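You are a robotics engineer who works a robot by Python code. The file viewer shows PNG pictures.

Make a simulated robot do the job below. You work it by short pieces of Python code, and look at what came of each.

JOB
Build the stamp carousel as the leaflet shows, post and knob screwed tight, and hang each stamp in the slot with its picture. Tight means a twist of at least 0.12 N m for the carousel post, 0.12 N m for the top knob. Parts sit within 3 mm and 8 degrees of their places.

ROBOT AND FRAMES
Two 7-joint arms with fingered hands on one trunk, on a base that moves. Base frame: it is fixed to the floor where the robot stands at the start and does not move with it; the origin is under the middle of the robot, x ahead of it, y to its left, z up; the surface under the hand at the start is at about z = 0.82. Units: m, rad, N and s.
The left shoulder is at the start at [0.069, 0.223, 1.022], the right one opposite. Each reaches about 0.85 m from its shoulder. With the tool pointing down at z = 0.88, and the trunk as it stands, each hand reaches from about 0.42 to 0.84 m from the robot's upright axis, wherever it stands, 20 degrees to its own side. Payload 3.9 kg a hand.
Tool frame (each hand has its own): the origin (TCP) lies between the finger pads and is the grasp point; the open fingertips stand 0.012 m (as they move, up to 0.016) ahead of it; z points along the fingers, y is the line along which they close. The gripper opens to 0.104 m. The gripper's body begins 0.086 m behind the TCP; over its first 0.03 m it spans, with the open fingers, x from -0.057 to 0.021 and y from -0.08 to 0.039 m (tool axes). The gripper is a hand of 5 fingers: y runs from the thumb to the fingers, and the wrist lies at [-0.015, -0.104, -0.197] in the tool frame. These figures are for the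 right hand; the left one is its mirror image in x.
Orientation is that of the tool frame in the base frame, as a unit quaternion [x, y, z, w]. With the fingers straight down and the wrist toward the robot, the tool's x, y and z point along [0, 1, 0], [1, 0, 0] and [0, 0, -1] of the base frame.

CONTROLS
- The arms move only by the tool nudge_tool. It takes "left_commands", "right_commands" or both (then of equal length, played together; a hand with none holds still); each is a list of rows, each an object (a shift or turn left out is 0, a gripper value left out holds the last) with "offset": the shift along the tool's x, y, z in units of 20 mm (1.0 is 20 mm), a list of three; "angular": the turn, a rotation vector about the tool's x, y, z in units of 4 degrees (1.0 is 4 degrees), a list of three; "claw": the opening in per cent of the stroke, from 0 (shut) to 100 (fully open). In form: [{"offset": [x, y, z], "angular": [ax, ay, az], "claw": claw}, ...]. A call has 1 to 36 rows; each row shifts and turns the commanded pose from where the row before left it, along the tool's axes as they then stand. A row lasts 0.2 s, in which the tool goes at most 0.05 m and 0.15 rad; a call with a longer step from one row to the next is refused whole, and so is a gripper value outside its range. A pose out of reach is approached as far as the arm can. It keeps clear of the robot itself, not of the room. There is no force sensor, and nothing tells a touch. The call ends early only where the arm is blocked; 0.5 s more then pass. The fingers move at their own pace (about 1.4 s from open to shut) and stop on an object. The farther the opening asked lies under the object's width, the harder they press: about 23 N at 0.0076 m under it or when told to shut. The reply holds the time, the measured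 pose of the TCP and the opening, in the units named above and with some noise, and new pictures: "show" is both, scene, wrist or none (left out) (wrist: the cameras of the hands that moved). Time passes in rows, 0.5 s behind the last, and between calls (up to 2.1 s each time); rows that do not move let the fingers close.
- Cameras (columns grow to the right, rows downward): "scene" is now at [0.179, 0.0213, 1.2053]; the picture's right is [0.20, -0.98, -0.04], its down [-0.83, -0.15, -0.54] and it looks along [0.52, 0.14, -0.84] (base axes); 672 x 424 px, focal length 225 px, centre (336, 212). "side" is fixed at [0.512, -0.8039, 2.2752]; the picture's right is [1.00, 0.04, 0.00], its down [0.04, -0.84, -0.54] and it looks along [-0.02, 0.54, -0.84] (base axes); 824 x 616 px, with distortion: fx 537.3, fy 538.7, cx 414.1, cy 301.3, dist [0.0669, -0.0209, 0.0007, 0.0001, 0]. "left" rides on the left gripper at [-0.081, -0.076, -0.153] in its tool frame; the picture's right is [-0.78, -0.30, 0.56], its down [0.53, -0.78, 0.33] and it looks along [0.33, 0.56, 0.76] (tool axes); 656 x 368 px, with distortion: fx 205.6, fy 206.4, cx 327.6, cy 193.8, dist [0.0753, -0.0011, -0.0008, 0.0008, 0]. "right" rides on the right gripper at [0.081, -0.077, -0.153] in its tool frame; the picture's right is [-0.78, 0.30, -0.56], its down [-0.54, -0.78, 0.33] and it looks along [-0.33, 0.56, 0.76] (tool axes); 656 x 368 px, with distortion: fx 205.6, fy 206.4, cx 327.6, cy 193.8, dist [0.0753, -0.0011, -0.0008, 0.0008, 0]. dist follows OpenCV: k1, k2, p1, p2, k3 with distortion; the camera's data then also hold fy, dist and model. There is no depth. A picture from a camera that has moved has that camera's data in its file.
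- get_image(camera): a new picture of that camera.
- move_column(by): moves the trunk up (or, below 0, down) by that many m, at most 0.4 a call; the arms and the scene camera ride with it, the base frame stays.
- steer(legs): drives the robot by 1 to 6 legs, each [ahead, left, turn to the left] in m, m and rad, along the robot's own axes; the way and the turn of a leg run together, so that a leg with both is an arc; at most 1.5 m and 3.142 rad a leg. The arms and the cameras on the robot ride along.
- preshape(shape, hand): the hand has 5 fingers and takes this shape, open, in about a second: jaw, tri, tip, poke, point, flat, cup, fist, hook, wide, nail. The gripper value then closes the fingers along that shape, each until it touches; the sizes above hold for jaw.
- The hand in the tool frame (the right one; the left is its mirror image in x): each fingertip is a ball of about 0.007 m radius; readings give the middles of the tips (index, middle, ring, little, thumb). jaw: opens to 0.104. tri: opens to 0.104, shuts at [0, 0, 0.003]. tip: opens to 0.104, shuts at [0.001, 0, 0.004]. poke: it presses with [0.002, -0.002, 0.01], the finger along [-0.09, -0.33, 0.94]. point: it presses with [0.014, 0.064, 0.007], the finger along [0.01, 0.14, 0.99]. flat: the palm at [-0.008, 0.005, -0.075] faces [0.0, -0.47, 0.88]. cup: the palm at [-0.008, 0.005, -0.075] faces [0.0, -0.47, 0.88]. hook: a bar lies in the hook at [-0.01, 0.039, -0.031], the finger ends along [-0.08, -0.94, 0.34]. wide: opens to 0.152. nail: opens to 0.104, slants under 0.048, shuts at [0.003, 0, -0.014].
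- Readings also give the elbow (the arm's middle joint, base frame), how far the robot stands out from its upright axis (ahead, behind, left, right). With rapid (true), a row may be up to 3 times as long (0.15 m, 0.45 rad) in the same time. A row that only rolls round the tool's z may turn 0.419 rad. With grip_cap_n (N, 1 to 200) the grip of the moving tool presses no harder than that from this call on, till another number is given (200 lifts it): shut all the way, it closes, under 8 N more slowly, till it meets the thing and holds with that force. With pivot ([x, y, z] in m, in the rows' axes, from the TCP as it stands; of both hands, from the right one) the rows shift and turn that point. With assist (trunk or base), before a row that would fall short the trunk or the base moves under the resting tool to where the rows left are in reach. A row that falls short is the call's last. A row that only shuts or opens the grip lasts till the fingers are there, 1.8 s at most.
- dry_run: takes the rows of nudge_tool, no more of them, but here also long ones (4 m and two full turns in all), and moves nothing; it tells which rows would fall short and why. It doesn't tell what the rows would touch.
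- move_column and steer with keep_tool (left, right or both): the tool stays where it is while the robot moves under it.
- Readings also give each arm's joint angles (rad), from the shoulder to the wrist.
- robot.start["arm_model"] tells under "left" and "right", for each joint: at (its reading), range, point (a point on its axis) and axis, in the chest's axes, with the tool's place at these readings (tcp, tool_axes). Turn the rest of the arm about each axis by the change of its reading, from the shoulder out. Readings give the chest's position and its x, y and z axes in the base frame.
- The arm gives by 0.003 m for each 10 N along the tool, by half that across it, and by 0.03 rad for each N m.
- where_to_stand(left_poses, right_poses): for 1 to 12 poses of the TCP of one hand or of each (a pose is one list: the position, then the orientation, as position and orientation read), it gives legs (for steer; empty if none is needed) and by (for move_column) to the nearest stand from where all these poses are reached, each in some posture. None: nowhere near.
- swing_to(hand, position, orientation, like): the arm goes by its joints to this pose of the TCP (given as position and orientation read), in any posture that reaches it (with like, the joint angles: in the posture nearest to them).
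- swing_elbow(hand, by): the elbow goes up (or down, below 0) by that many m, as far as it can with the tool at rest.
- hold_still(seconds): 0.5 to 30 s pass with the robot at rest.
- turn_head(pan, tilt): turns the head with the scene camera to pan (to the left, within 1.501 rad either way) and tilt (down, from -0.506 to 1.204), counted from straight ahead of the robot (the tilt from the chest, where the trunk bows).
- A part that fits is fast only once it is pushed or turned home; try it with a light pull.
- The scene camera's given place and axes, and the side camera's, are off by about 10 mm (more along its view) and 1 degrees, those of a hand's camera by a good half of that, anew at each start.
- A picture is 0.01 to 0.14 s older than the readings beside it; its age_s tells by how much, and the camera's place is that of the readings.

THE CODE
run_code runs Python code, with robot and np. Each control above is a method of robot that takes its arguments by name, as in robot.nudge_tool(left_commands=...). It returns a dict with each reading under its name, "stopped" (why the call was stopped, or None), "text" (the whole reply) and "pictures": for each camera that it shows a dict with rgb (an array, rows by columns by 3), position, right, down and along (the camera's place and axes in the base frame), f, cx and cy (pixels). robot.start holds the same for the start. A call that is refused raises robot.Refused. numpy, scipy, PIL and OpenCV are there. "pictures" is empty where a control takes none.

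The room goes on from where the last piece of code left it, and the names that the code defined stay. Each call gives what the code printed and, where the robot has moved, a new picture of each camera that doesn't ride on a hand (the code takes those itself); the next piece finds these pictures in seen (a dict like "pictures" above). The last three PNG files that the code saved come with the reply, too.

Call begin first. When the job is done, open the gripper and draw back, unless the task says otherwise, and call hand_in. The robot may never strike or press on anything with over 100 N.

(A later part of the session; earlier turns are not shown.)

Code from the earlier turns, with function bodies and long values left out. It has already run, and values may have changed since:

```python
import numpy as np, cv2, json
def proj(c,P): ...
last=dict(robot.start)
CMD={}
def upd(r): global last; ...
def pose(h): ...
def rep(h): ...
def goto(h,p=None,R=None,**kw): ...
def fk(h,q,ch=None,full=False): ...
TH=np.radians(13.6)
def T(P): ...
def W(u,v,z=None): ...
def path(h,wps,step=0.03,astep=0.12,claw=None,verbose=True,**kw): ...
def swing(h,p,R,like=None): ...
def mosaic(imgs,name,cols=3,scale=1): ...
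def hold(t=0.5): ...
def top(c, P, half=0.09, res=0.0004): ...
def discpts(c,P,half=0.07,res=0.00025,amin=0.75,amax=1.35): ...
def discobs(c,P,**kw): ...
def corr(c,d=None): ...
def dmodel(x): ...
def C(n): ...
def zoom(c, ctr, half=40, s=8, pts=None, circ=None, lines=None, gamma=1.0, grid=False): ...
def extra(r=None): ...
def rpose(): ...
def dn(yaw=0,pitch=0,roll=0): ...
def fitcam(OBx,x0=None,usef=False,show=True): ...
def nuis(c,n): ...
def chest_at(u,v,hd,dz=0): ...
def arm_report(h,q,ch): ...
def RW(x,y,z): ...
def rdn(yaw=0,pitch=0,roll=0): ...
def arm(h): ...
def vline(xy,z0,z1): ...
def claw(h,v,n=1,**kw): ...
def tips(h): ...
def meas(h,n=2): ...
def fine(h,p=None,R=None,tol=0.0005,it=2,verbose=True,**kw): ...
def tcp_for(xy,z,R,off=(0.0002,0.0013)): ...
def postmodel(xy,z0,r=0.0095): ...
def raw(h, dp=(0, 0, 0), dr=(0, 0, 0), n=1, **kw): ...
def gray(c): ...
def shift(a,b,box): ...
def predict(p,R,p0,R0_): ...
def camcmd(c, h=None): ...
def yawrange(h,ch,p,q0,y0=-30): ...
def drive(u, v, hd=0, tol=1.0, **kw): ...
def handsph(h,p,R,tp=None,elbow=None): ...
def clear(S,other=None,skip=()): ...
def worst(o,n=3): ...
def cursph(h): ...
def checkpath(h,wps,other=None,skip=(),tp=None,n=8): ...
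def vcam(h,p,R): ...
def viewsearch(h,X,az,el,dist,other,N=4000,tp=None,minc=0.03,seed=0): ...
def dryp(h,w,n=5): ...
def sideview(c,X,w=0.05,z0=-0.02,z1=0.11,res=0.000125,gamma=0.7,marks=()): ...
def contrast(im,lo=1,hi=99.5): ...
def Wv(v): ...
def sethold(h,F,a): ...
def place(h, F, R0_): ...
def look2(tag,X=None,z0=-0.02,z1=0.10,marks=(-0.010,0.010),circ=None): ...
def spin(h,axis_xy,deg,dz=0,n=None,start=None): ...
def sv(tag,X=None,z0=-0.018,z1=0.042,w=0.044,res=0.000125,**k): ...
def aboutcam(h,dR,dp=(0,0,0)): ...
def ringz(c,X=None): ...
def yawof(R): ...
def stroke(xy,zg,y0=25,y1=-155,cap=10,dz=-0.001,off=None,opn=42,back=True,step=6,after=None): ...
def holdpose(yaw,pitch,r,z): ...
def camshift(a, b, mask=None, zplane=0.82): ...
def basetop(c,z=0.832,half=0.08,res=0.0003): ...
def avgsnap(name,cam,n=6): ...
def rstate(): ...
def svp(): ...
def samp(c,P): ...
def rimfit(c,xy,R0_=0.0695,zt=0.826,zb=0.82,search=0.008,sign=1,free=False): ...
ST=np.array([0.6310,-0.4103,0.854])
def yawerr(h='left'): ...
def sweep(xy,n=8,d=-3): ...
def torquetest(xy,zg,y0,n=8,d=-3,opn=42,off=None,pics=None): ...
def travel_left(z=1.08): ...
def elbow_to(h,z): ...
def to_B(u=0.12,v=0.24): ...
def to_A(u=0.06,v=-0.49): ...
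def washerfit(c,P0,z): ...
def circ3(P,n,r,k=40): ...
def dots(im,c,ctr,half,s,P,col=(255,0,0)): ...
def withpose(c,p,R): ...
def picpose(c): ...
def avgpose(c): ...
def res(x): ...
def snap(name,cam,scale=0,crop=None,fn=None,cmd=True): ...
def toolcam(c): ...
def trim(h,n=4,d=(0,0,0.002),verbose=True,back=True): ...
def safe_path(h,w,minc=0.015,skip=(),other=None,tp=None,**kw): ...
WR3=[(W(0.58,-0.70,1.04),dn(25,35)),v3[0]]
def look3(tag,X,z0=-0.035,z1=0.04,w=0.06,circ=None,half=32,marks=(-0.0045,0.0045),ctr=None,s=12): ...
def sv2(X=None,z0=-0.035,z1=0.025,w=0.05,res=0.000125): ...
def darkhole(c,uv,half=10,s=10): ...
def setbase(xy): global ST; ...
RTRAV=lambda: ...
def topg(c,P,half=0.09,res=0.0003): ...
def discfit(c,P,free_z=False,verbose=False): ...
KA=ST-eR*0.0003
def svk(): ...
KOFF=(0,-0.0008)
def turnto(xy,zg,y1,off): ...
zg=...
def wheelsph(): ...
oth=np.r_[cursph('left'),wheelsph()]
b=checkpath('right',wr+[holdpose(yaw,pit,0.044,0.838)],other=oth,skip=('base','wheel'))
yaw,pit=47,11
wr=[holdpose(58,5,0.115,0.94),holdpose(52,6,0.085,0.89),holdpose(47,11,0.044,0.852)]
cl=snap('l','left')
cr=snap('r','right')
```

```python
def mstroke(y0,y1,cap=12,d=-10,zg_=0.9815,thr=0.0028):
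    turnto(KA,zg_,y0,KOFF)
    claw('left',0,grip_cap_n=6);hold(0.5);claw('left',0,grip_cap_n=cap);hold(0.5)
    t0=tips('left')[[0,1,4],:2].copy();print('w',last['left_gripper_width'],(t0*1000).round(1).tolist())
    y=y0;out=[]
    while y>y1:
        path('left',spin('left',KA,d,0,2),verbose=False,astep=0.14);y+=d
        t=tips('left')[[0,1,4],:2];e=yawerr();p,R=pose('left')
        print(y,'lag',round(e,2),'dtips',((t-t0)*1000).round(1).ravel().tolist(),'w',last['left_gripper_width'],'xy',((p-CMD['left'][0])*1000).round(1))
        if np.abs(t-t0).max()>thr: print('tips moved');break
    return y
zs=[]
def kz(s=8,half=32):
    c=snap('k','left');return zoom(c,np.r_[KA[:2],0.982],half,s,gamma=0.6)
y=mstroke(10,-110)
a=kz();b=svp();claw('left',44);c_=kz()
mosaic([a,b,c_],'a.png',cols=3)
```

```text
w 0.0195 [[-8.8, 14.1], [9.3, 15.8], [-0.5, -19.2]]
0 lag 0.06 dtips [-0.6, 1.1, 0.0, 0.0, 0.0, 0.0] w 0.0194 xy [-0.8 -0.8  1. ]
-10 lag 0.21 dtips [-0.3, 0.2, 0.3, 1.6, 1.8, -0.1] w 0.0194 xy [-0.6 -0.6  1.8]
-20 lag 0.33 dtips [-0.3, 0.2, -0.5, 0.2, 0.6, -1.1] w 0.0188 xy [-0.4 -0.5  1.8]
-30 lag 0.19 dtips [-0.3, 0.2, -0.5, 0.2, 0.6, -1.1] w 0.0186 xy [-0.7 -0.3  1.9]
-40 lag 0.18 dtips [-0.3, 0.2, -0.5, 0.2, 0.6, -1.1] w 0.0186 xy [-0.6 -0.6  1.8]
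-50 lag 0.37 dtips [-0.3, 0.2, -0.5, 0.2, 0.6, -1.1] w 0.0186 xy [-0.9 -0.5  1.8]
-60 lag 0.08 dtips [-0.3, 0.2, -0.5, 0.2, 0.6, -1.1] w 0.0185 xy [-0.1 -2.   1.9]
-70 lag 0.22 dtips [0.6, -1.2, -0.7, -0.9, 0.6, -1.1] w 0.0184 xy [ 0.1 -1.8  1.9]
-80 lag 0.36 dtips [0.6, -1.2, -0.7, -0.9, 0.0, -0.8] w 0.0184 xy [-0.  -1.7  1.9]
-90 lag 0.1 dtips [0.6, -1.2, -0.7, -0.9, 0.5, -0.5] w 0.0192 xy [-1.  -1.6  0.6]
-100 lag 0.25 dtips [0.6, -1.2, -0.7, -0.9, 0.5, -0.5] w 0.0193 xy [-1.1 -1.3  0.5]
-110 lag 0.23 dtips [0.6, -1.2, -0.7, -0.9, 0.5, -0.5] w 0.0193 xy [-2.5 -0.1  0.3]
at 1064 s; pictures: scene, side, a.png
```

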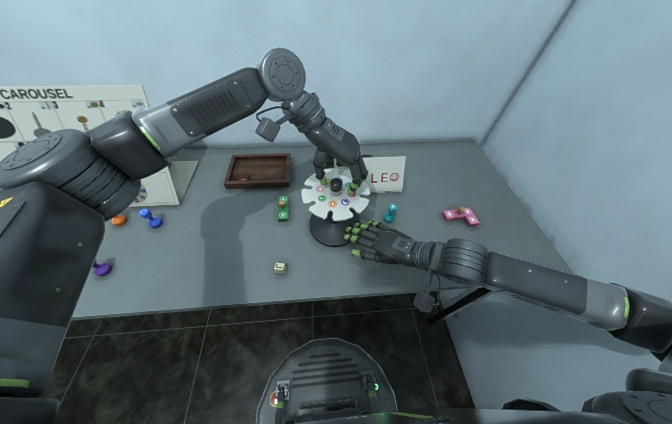

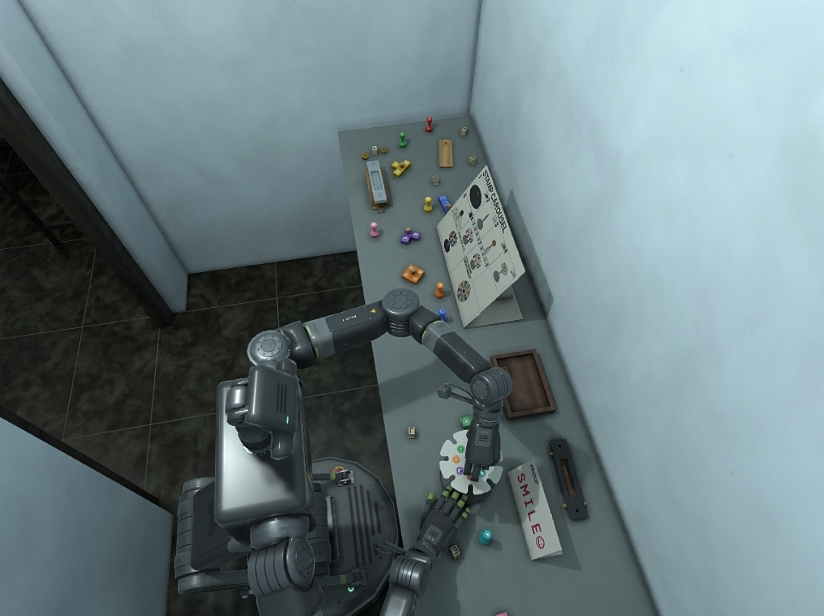

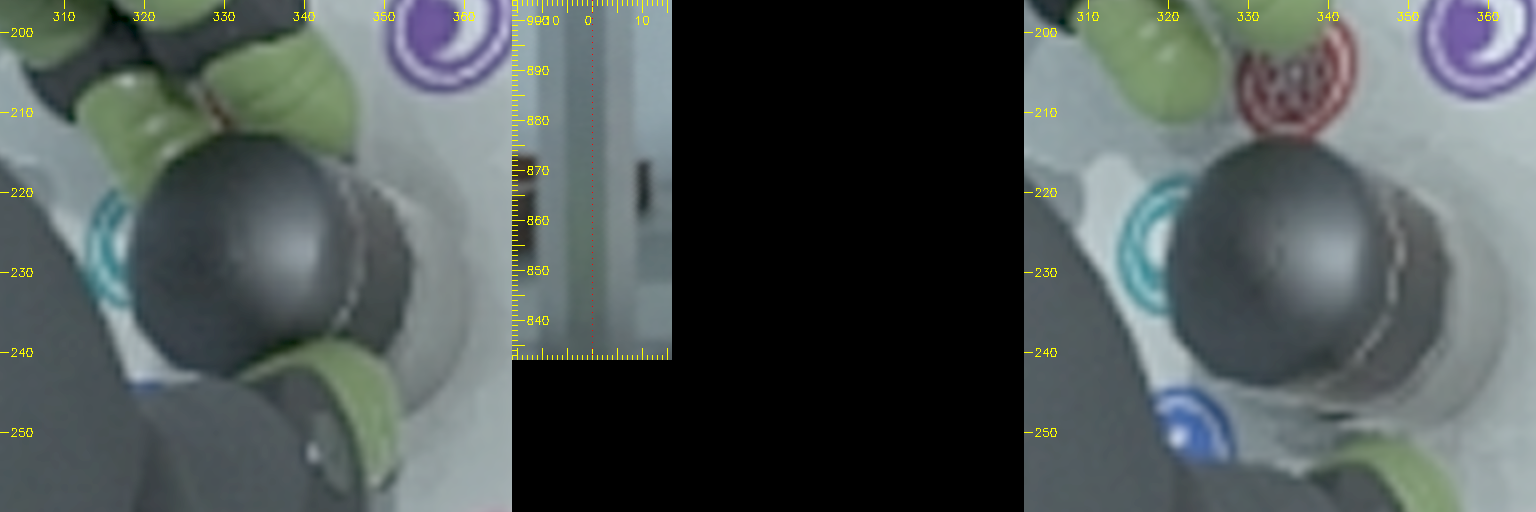

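```python
def mstroke(y0,y1,cap=12,d=-10,zg_=0.9813,thr=0.003):
    turnto(KA,zg_,y0+4,KOFF);turnto(KA,zg_,y0,KOFF)
    claw('left',0,grip_cap_n=6);hold(0.5);claw('left',0,grip_cap_n=cap);hold(0.5)
    t0=tips('left')[[0,1,4],:2].copy();print('w',last['left_gripper_width'],(t0*1000).round(1).tolist())
    y=y0;ims=[kz(7,26)]
    while y>y1:
        path('left',spin('left',KA,d,0,2),verbose=False,astep=0.14);y+=d
        t=tips('left')[[0,1,4],:2];e=yawerr();p,R=pose('left')
        print(y,'lag',round(e,2),'dtips',((t-t0)*1000).round(1).ravel().tolist(),'w',last['left_gripper_width'],'xy',((p-CMD['left'][0])*1000).round(1))
        ims.append(kz(7,26))
        if np.abs(t-t0).max()>thr: print('tips moved');break
    return y,ims
y,ims=mstroke(10,-100)
b=svp();claw('left',44)
mosaic(ims,'a.png',cols=4)
```

```text
w 0.0196 [[-9.3, 14.7], [9.0, 16.5], [-0.2, -19.1]]
0 lag 0.37 dtips [0.0, 0.0, 0.0, 0.0, -0.1, 0.1] w 0.0197 xy [ 0.3 -1.7  1.4]
-10 lag -0.04 dtips [0.0, 0.0, 0.0, 0.0, -0.1, 0.1] w 0.0197 xy [-0.1 -1.6  1.4]
-20 lag 0.3 dtips [0.0, 0.0, 0.0, 0.0, 0.9, 0.6] w 0.0201 xy [-0.  -2.   1.2]
-30 lag 0.22 dtips [0.0, 0.0, 0.0, 0.0, 0.9, 0.6] w 0.0199 xy [-2.  -1.8  1.4]
-40 lag 0.08 dtips [1.0, -0.5, 0.0, 0.0, 0.9, 0.6] w 0.0187 xy [-2.  -1.7  1.4]
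-50 lag 0.39 dtips [1.0, -0.5, 0.0, 0.0, 0.9, 0.6] w 0.0187 xy [-2.3 -1.7  1.4]
-60 lag -0.07 dtips [1.0, -0.5, -0.3, -0.6, 0.9, 0.6] w 0.0187 xy [-2.9 -1.5  1.3]
-70 lag 0.22 dtips [1.0, -0.5, -0.3, -0.6, 0.9, 0.6] w 0.0187 xy [-3.  -1.4  1.2]
-80 lag 0.28 dtips [1.0, -0.5, -0.3, -0.6, 0.6, -1.3] w 0.0186 xy [-2.8 -1.3  1.1]
-90 lag 0.05 dtips [0.1, -0.8, -0.3, -0.6, -0.4, -1.3] w 0.0186 xy [-2.6 -0.8  1.1]
-100 lag 0.21 dtips [0.1, -0.8, -0.3, -0.6, -0.4, -1.3] w 0.0186 xy [-2.3 -0.   1. ]
at 1084 s; pictures: scene, side, a.png
```

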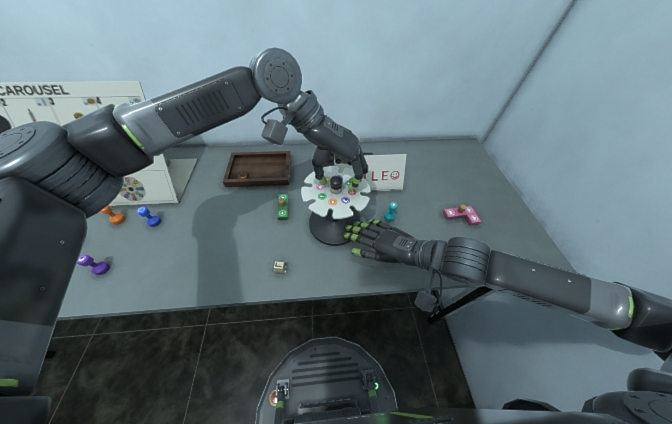

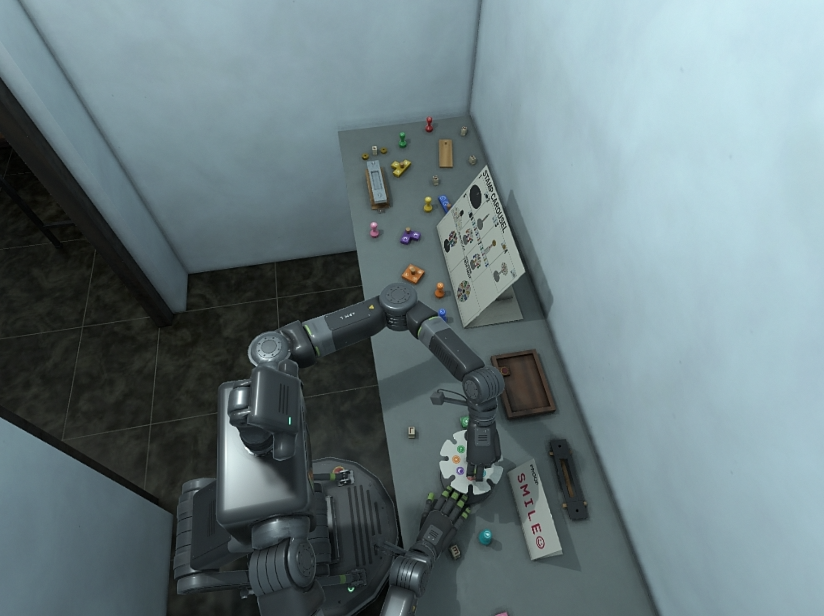

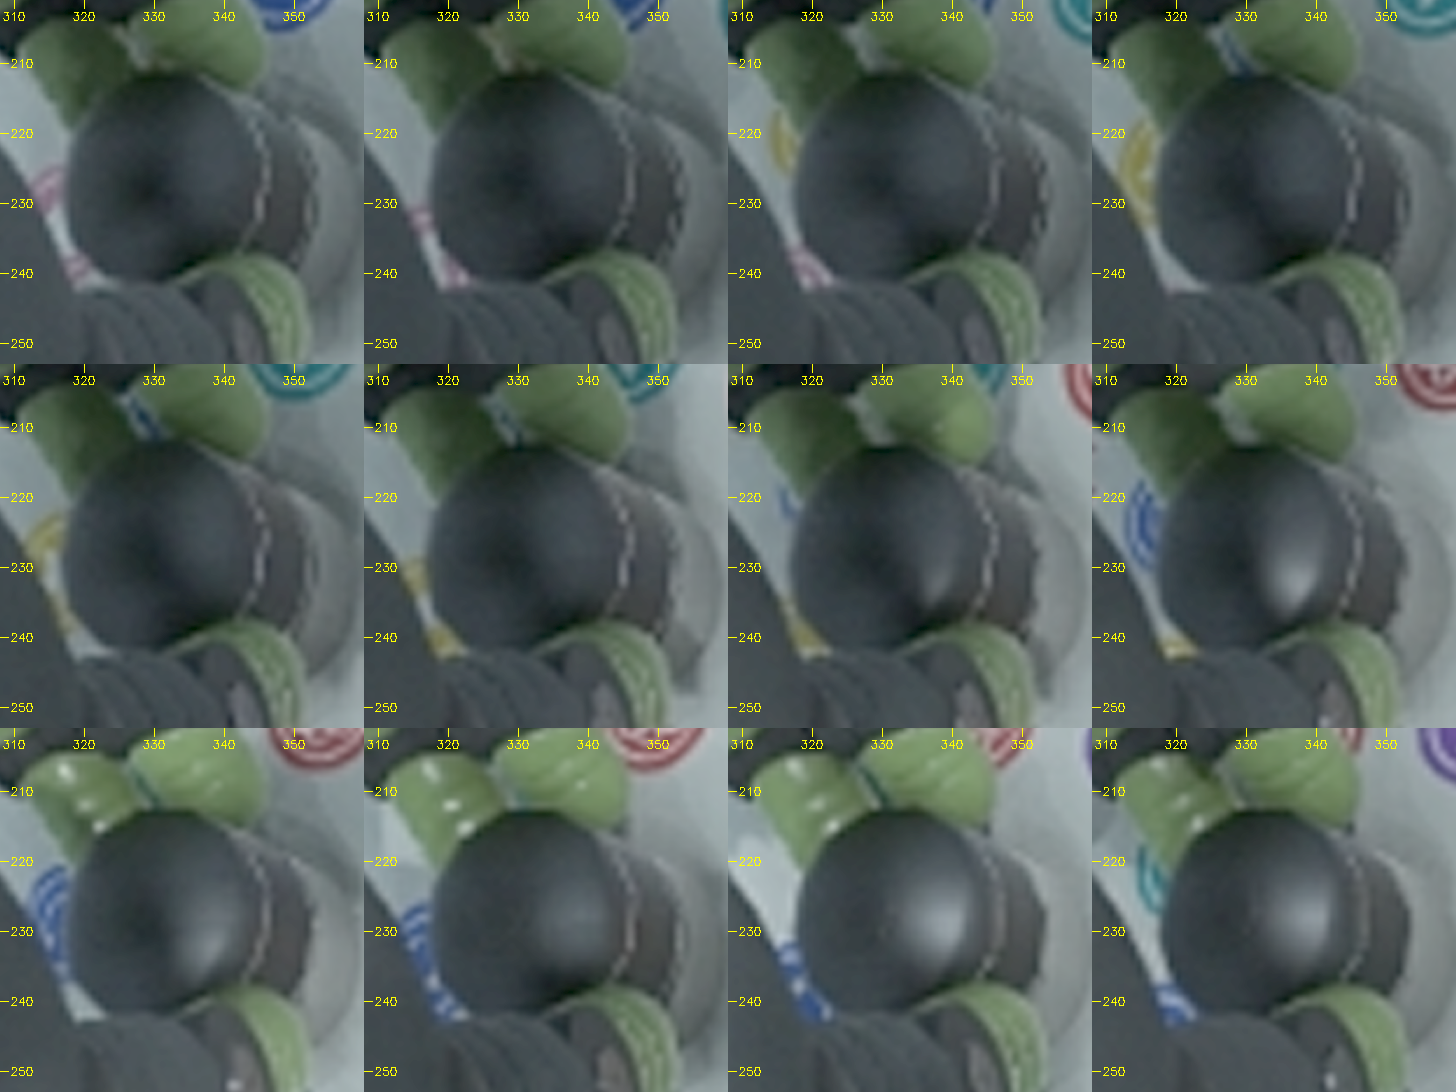

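```python
y,ims=mstroke(10,-100)
b=svp();claw('left',44)
mosaic(ims,'a.png',cols=4)
```

```text
w 0.0198 [[-8.6, 15.1], [9.4, 19.1], [1.0, -16.7]]
0 lag 0.06 dtips [0.0, 0.0, -0.6, -1.5, 0.0, 0.0] w 0.0197 xy [-0.9 -3.6  0.8]
-10 lag 0.21 dtips [-0.4, -1.5, -0.6, -1.5, 0.0, 0.0] w 0.0195 xy [-1.1 -3.  -0.2]
-20 lag 0.08 dtips [-0.4, -1.5, -0.6, -1.5, -0.7, -1.3] w 0.0191 xy [-1.2 -2.9  0. ]
-30 lag 0.33 dtips [-0.4, -1.5, -0.6, -1.5, -0.7, -1.3] w 0.0192 xy [-3.1 -3.3  0.6]
-40 lag 0.2 dtips [0.9, -0.8, -0.6, -1.5, -0.3, -1.2] w 0.0192 xy [-3.5 -3.3  0.5]
-50 lag 0.19 dtips [0.3, -2.5, 0.0, -2.4, -0.3, -1.8] w 0.0192 xy [-2.2 -3.1 -0.3]
-60 lag 0.16 dtips [-0.6, -1.4, -0.8, -1.8, -1.0, -2.2] w 0.0191 xy [-4.7 -3.   1.4]
-70 lag 0.3 dtips [0.4, -1.3, -0.8, -1.8, -1.3, -2.1] w 0.0188 xy [-4.3 -2.6  1.4]
-80 lag 0.64 dtips [0.4, -1.3, -1.7, -1.1, -1.3, -2.1] w 0.0188 xy [-2.2 -1.1  1.4]
-90 lag 0.49 dtips [0.4, -2.4, -0.8, -0.7, -0.6, -1.6] w 0.0195 xy [-2.2 -1.9  0.1]
-100 lag 0.42 dtips [-0.6, -3.7, -0.4, -1.7, -1.3, -0.1] w 0.0202 xy [-2.1 -0.1  0.3]
tips moved
at 1103 s; pictures: scene, side, a.png
```

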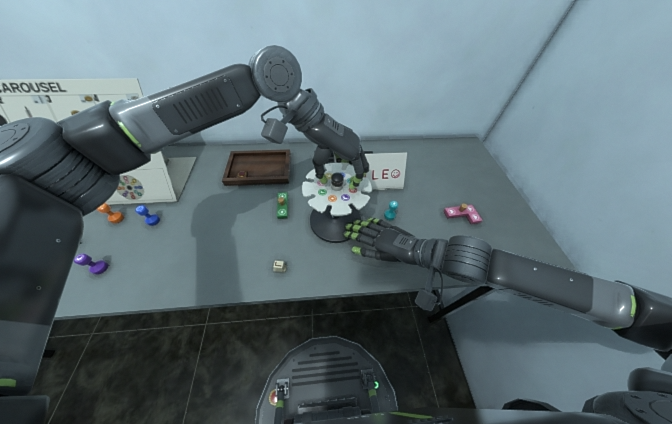

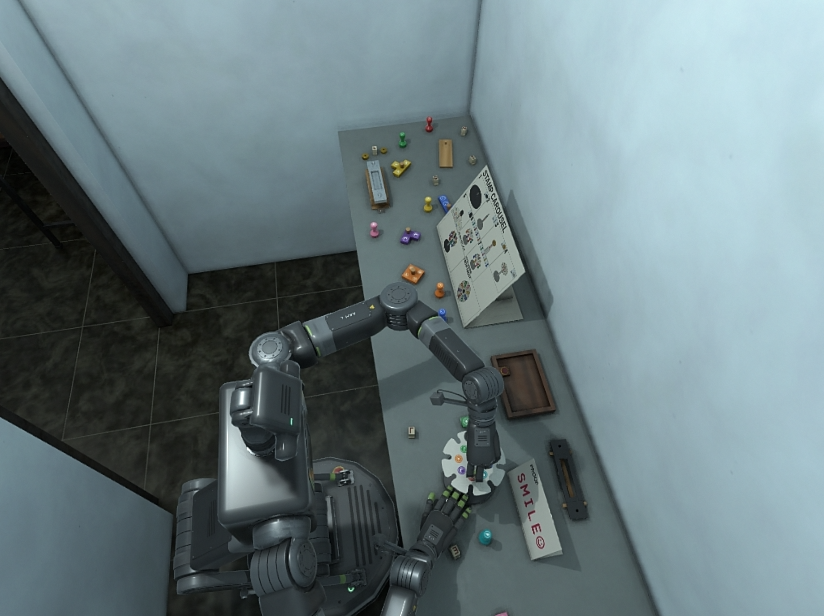

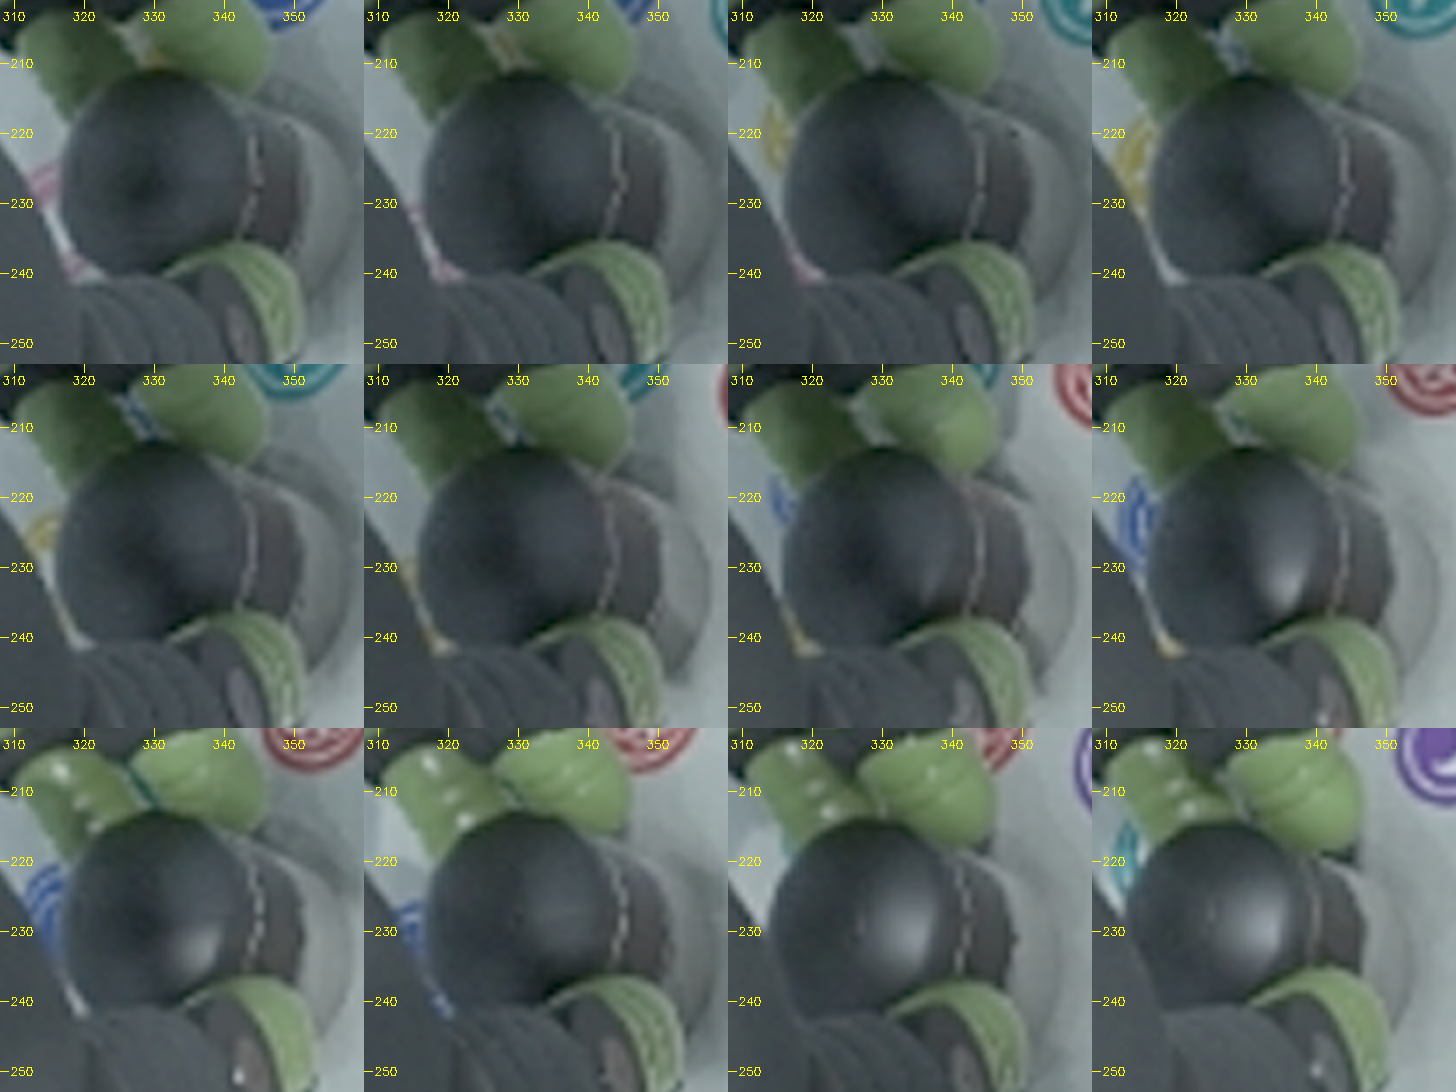

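```python
print('robot',T(rpose()[:2]),np.degrees(rpose()[2]-TH))
rep('left');rstate()
cl=snap('l','left');cr=snap('r','right')
print(discfit(cl,np.r_[ST[:2],0.957]))
cl2=snap('l2','left',cmd=False);print(discfit(cl2,np.r_[ST[:2],0.957]))
mosaic([cl,cr],'a.png',cols=1,scale=2)
mosaic([b,svp()],'b.png',cols=2,scale=2)
print(last['text'][:1500])
```

```text
robot [ 0.0609 -0.4903] -0.25008337345181814
left t 1103.3 p [ 0.6298 -0.413   0.9808] err mm [-1.6 -3.4 -0.5] rot err deg [-0.   0.1  0.2] w 0.0463 q [1.621, 0.33, -1.405, 1.485, 1.904, -1.19, -0.625]
cmd tip z 827.0 err [1.  1.8 5.5] [ 1.8 -1.2 -0.4] tip z [839.6 836.3 838.9] tool [[12.6, -25.3], [-10.1, -19.6], [-33.4, -24.1]]
(array([ 0.6379, -0.4065,  0.957 ]), np.float64(-0.9207490039688384), ['green', 'purple', 'orange'], np.float64(0.1))
(array([ 0.6362, -0.4097,  0.957 ]), np.float64(-0.916698549359424), ['green', 'purple', 'orange'], np.float64(0.17))
time_s: 1103.3
left_position: [0.6298, -0.413, 0.9808]
left_orientation: [0.999, 0.033, -0.001, 0.0]
left_gripper_width: 0.0463
left_shape: tri
left_fingertips: [[-0.0092, 0.0289, 0.0042], [0.0089, 0.0298, 0.0039], [0.0249, -0.0069, -0.0563], [0.037, -0.0092, -0.0635], [0.0, -0.0315, 0.0029]]
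left_joint angles: [1.621, 0.33, -1.405, 1.485, 1.904, -1.19, -0.625]
left_elbow: [0.4415, -0.0806, 1.1312]
right_position: [0.552, -0.5277, 0.7931]
right_orientation: [0.255, 0.96, 0.11, 0.031]
right_gripper_width: 0.0959
right_shape: flat
right_fingertips: [[0.0126, 0.0963, -0.0253], [-0.0101, 0.1062, -0.0196], [-0.0334, 0.098, -0.0241], [-0.0552, 0.0748, -0.0369], [0.04, 0.0558, -0.0476]]
right_joint angles: [0.527, 1.171, -1.026, 2.304, 0.63, -0.616, 0.412]
right_elbow: [0.3935, -0.9436, 1.0124]
left joints allow a turn about the tool's z of: [1.745, -3.665]
trunk travel left (down, up): [-0.251, 0.14]
robot x, y, heading: [0.1745, -0.4622, 0.233]
stands out: [0.54, 0.392, 0.378, 0.592]
chest position: [0.1657, -0.4646, 1.137]
chest axes: [[0.9712, 0.2275, -0.0707], [-0.228, 0.9737, 0.0012], [0.0691, 0.015, 0.9975]]
head pan, tilt: [-0.098, 0.85]
at 1103 s; pictures: a.png, b.png
```

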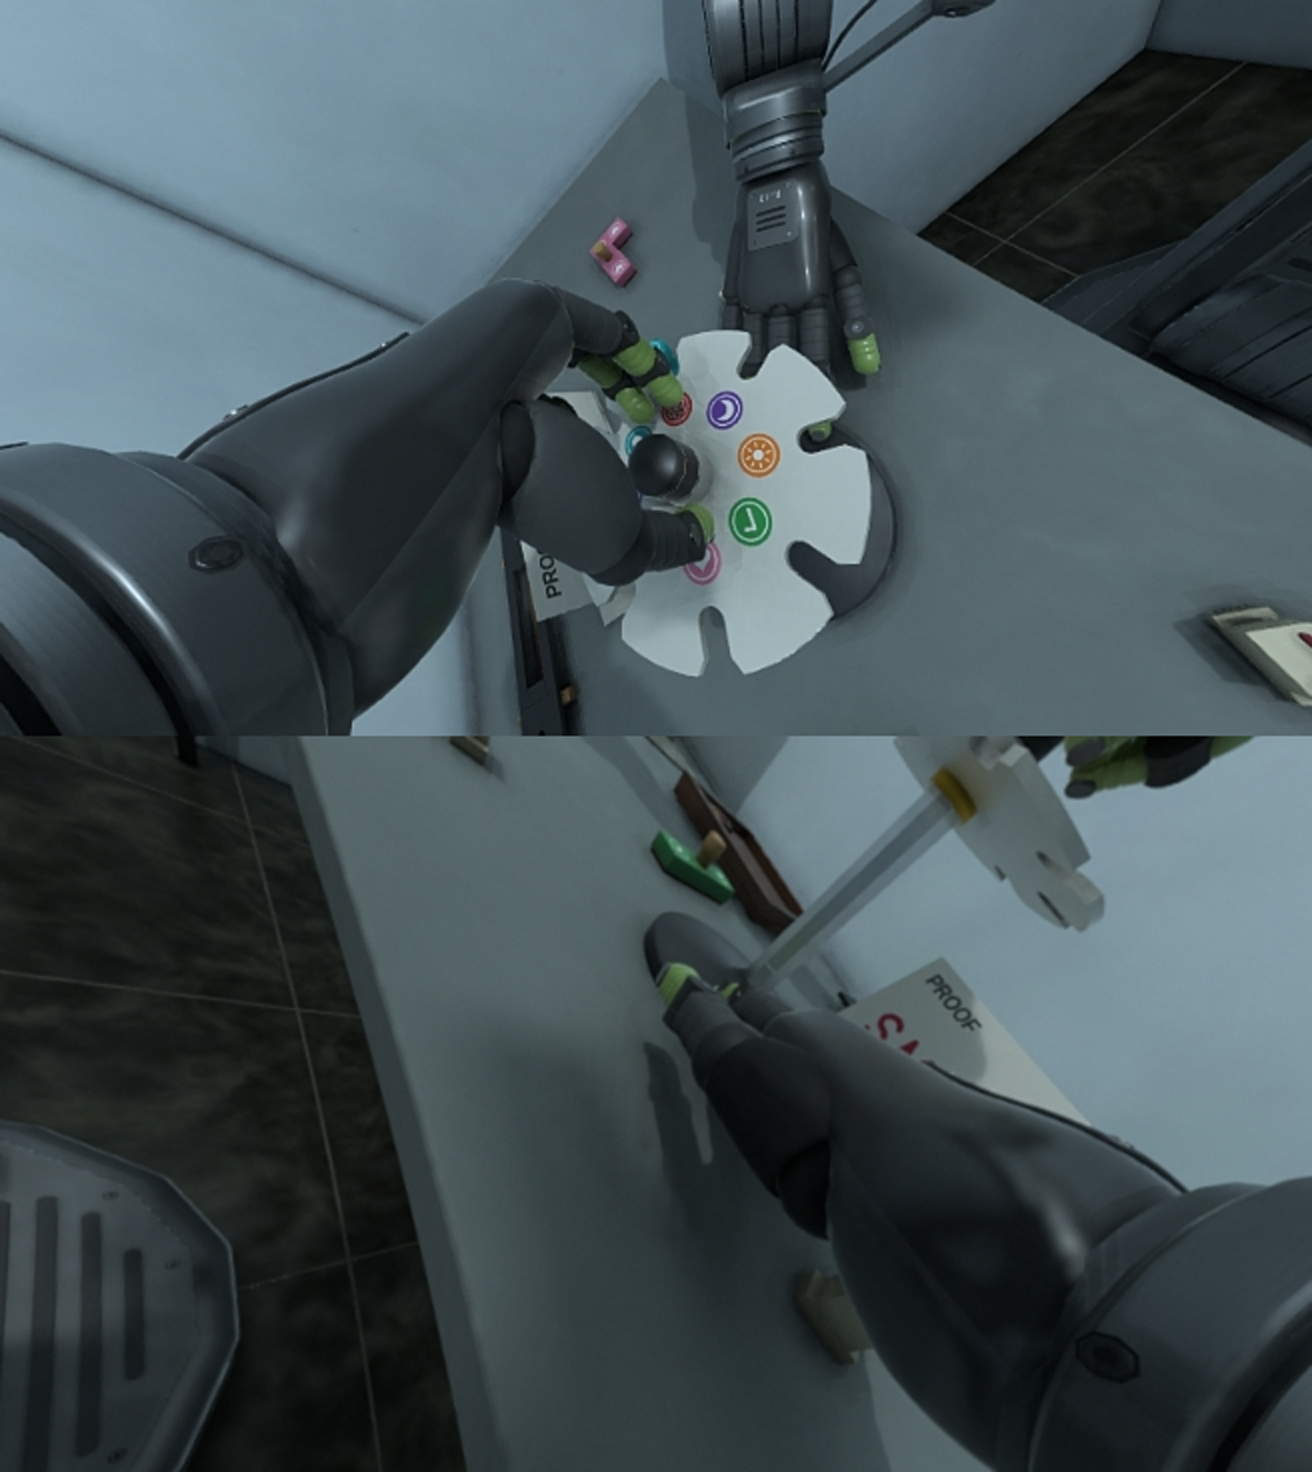

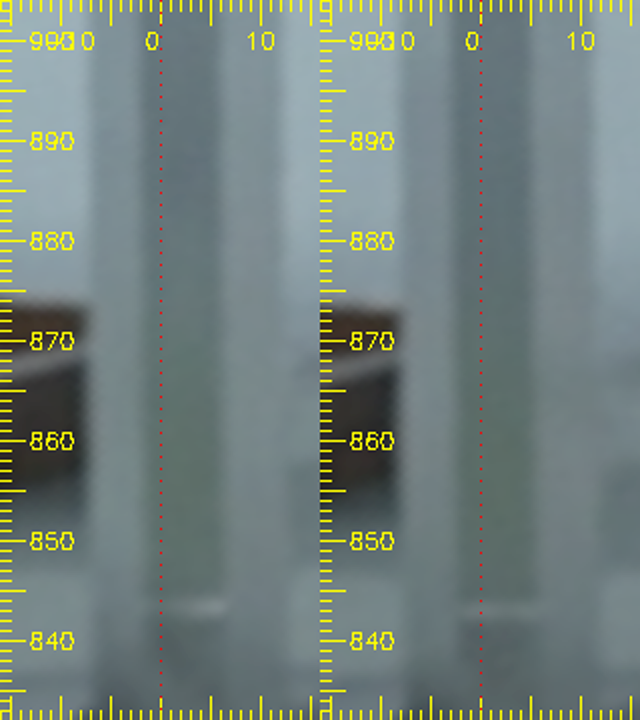

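```python
goto('right',*holdpose(yaw,pit,0.044,0.848),step=0.004,verbose=False);trim('right');rstate()
turnto(KA,0.9815,-70,KOFF);trim('left',6)
fs=[]
for yv in (-70,-30,10,-30):
    turnto(KA,0.9815,yv,KOFF);c=snap('l','left');f=discfit(c,np.r_[0.636,-0.409,0.957]);print(yv,f,(pose('left')[0]-CMD['left'][0]).round(4));fs.append(f[0])
print(np.mean(fs,0))
```

```text
trim right [-0.2  0.6  0.2] [ 0.14 -0.03 -0.23]
cmd tip z 848.0 err [-0.4 -0.1 -0.3] [ 0.1 -0.1 -0.2] tip z [851.8 847.4 850.9] tool [[12.6, -25.3], [-10.4, -18.9], [-33.4, -24.1]]
trim left [-2.  -2.9  0.4] [ 0.35 -0.02  0.12]
-70 (array([ 0.6368, -0.4116,  0.957 ]), np.float64(-0.9551150841841598), ['red', 'green', 'purple', 'orange'], np.float64(1.58)) [ 0.0012 -0.0001  0.0002]
-30 (array([ 0.6369, -0.4101,  0.957 ]), np.float64(-0.9172488878720433), ['red', 'orange', 'purple'], np.float64(0.2)) [-0.0003  0.0014  0.001 ]
10 (array([ 0.6363, -0.4093,  0.957 ]), np.float64(-0.9170977721163815), ['blue', 'red', 'purple'], np.float64(0.27)) [ 0.0008 -0.0002  0.0024]
-30 (array([ 0.6372, -0.4103,  0.957 ]), np.float64(-0.9167374853455539), ['red', 'orange', 'purple'], np.float64(0.31)) [-0.0003  0.0009  0.0007]
[ 0.6368 -0.4103  0.957 ]
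at 1119 s; pictures: scene, side
```

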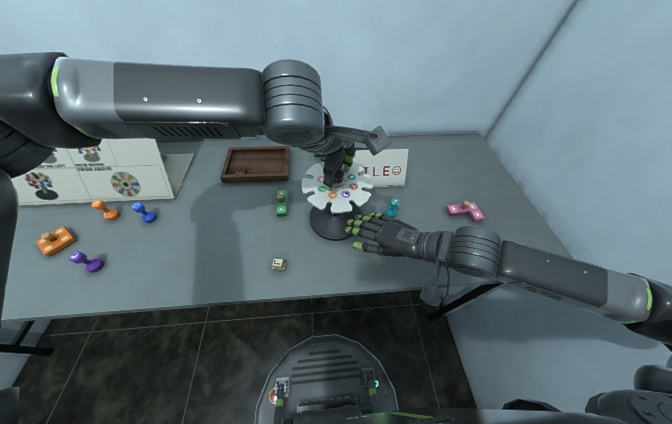

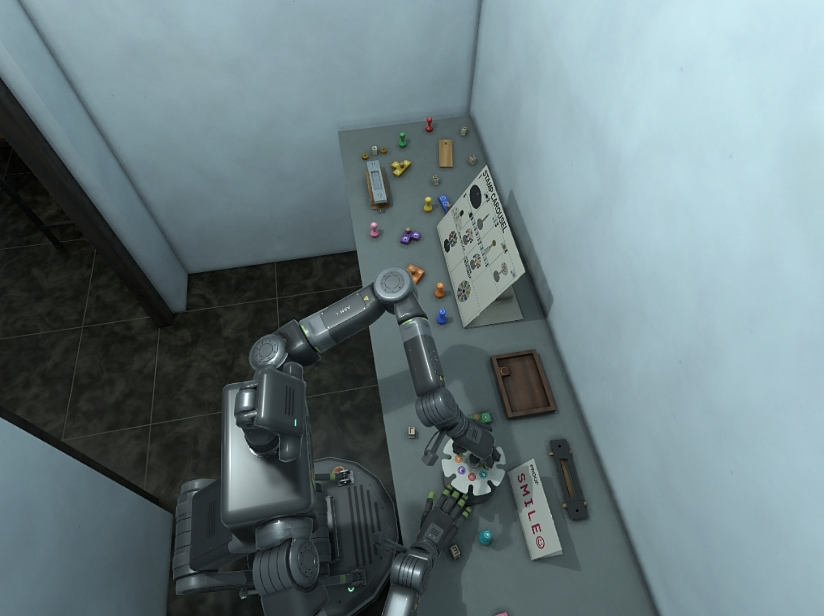

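```python
ST=np.array([0.6368,-0.4101,0.854]);KA=ST.copy()
goto('right',*holdpose(yaw,pit,0.044,0.845),step=0.004,verbose=False)
goto('right',*holdpose(yaw,pit,0.044,0.824),step=0.003,verbose=False);rstate()
turnto(KA,0.9813,-30,KOFF)
pics=[];k0=kz(7,40)
f,g=torquetest(KA,0.9813,-30,n=8,opn=44,off=KOFF,pics=pics)
k1=kz(7,40);rstate()
mosaic([k0,k1]+pics,'a.png',cols=2)
c=snap('l','left');print(discfit(c,np.r_[ST[:2],0.957]))
```

```text
cmd tip z 824.0 err [ 0.2 -0.9  4.3] [ 1.7 -1.   0. ] tip z [836.2 835.3 835.3] tool [[10.4, -26.3], [-11.4, -22.6], [-33.3, -25.0]]
free [ 0.19  0.    0.11 -0.    0.02  0.08  0.19  0.14]
grip [0.27 0.13 0.24 0.27 0.69 0.15 0.51 0.49]
N m  [0.05 0.08 0.08 0.16 0.39 0.04 0.19 0.21] mean of last half 0.21
tips [ -9.  15.   9.  14.  -0. -20.] [ -9.  16.  10.  14.  -1. -19.] xy err [-0.3  1.6]
cmd tip z 824.0 err [3.  0.  7.9] [ 2.2 -1.6  0.1] tip z [838.1 837.8 838.1] tool [[12.8, -23.6], [-11.7, -20.4], [-31.8, -23.0]]
(array([ 0.6365, -0.4096,  0.957 ]), np.float64(-0.9427240217205339), ['red', 'green', 'purple', 'orange'], np.float64(4.98))
at 1142 s; pictures: scene, side, a.png
```

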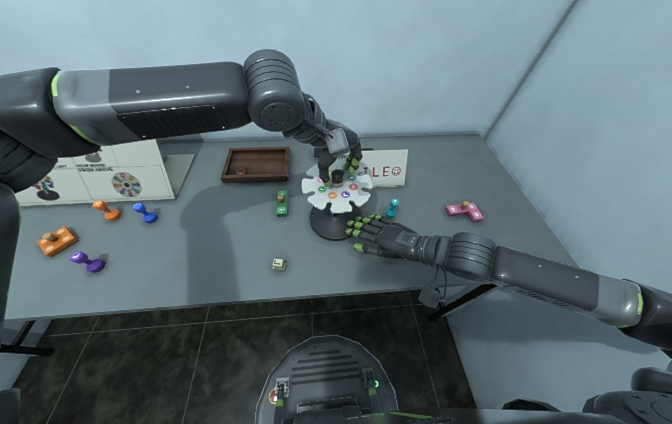

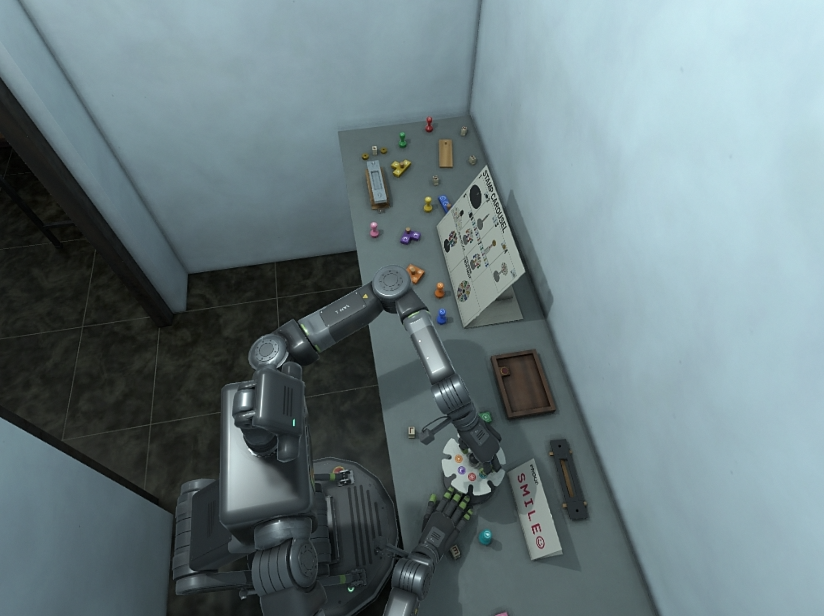

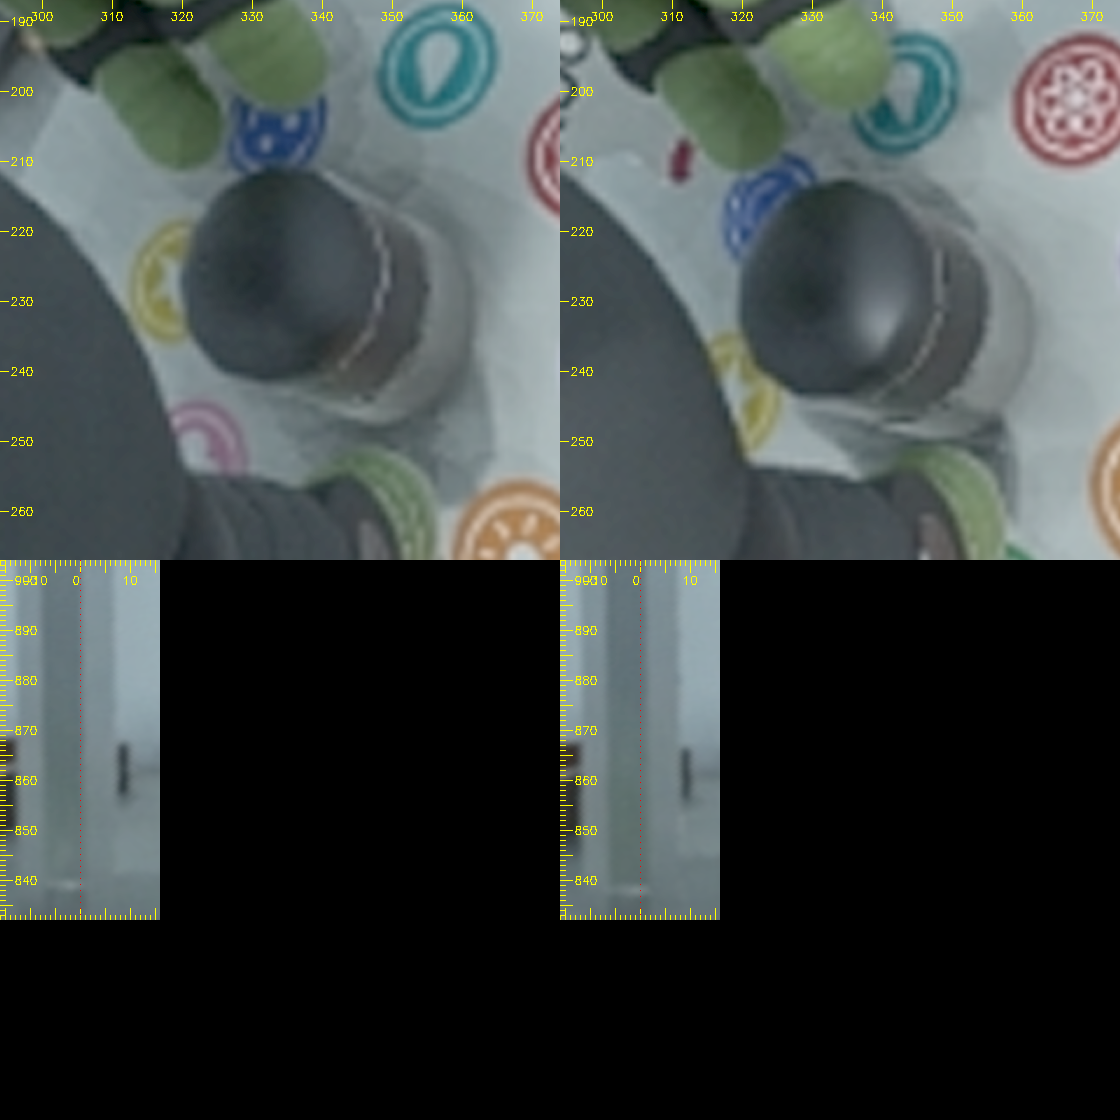

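```python
setbase(ST[:2])
turnto(KA,0.9813,-15,KOFF)
pics=[];k0=kz(7,40)
f2,g2=torquetest(KA,0.9813,-15,n=10,opn=44,off=KOFF,pics=pics)
k1=kz(7,40);rstate()
mosaic([k0,k1]+pics,'a.png',cols=4)
c=snap('l','left');print(discfit(c,np.r_[ST[:2],0.957]))
print(g2[:,3:].round(1))
```

```text
free [-0.03 -0.01 -0.04  0.22  0.15  0.16  0.05 -0.02 -0.1   0.1 ]
grip [ 0.21  0.68  0.35  0.4   0.55  0.72  0.58  0.03  0.23 -0.02]
N m  [ 0.14  0.4   0.22  0.11  0.24  0.33  0.31  0.03  0.19 -0.07] mean of last half 0.16
tips [-10.  14.   7.  13.  -2. -19.] [-9. -1.  7. 10.  4.  6.] xy err [ 5.2 -0.9]
cmd tip z 824.0 err [ 2.5  5.  11.7] [ 2.8 -2.4  1. ] tip z [843.2 845.2 847.4] tool [[12.8, -23.6], [-10.9, -22.1], [-32.6, -26.3]]
(array([ 0.6324, -0.4137,  0.957 ]), np.float64(-1.678844614275371), ['red'], np.float64(0.0))
[[-10.4  13.5   7.4  13.3  -1.8 -19.4]
 [-10.4  13.5   7.4  13.3  -1.8 -19.4]
 [-10.4  13.5   7.4  13.3  -3.1 -20.2]
 [-10.4  13.5  10.2  12.   -3.1 -20.2]
 [-10.4  13.5  10.2  12.   -3.1 -20.2]
 [ -9.9  15.2  10.2  12.   -3.9 -19.2]
 [ -7.8   9.3   9.5   7.6  13.2   0.3]
 [-11.6  -1.    5.4  10.6   5.4   5.6]
 [ -9.6  -1.2   5.4  10.6   3.6   7.1]
 [ -9.4  -0.8   6.6  10.2   3.9   6. ]]
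at 1166 s; pictures: scene, side
```

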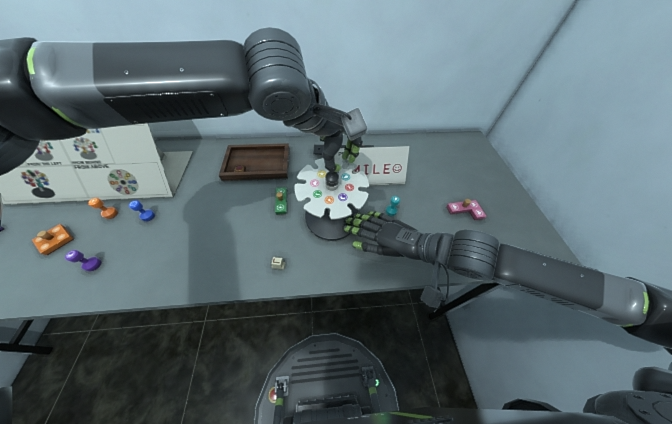

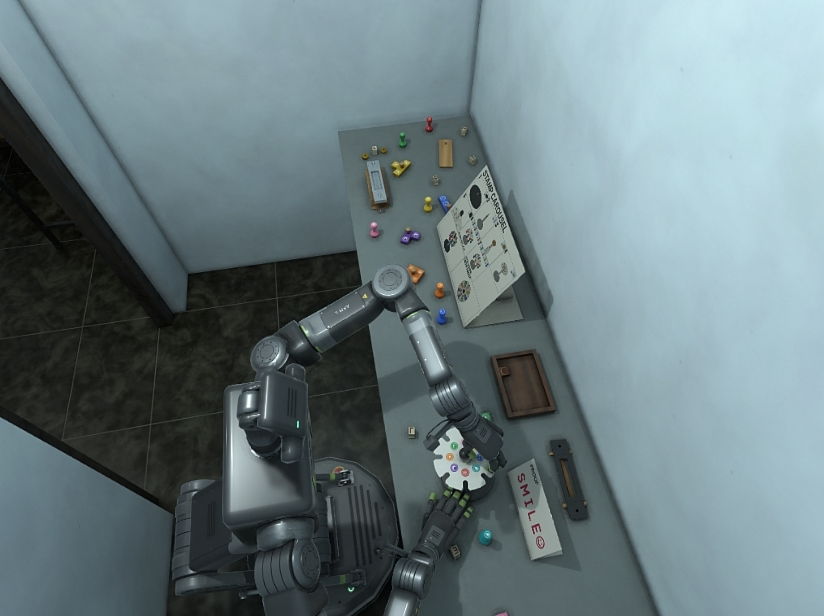

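```python
cl=snap('l','left');cr=snap('r','right')
mosaic([cl,cr],'a.png',cols=1,scale=2)
cs=snap('s','scene');cd=snap('d','side')
mosaic([zoom(cs,(335,200),60,7),zoom(cd,(465,465),60,7)],'b.png',cols=2)
rep('left');rstate();print(tips('left').round(4))
```

```text
left t 1165.5 p [ 0.6478 -0.4117  0.9999] err mm [10.3 -1.2 18.6] rot err deg [-0.6 -0.5 -0.2] w 0.0561 q [1.911, 0.377, -1.641, 1.791, 1.382, -1.019, 0.75]
cmd tip z 824.0 err [ 2.5  5.  11.7] [ 2.8 -2.4  1. ] tip z [843.2 845.2 847.4] tool [[12.8, -23.6], [-10.9, -22.1], [-32.6, -26.3]]
[[-0.0085  0.0303  0.0042]
 [ 0.0089  0.0301  0.0041]
 [ 0.0254 -0.0072 -0.0564]
 [ 0.0358 -0.0082 -0.0621]
 [-0.0009 -0.0212  0.0004]]
at 1166 s; pictures: a.png, b.png
```

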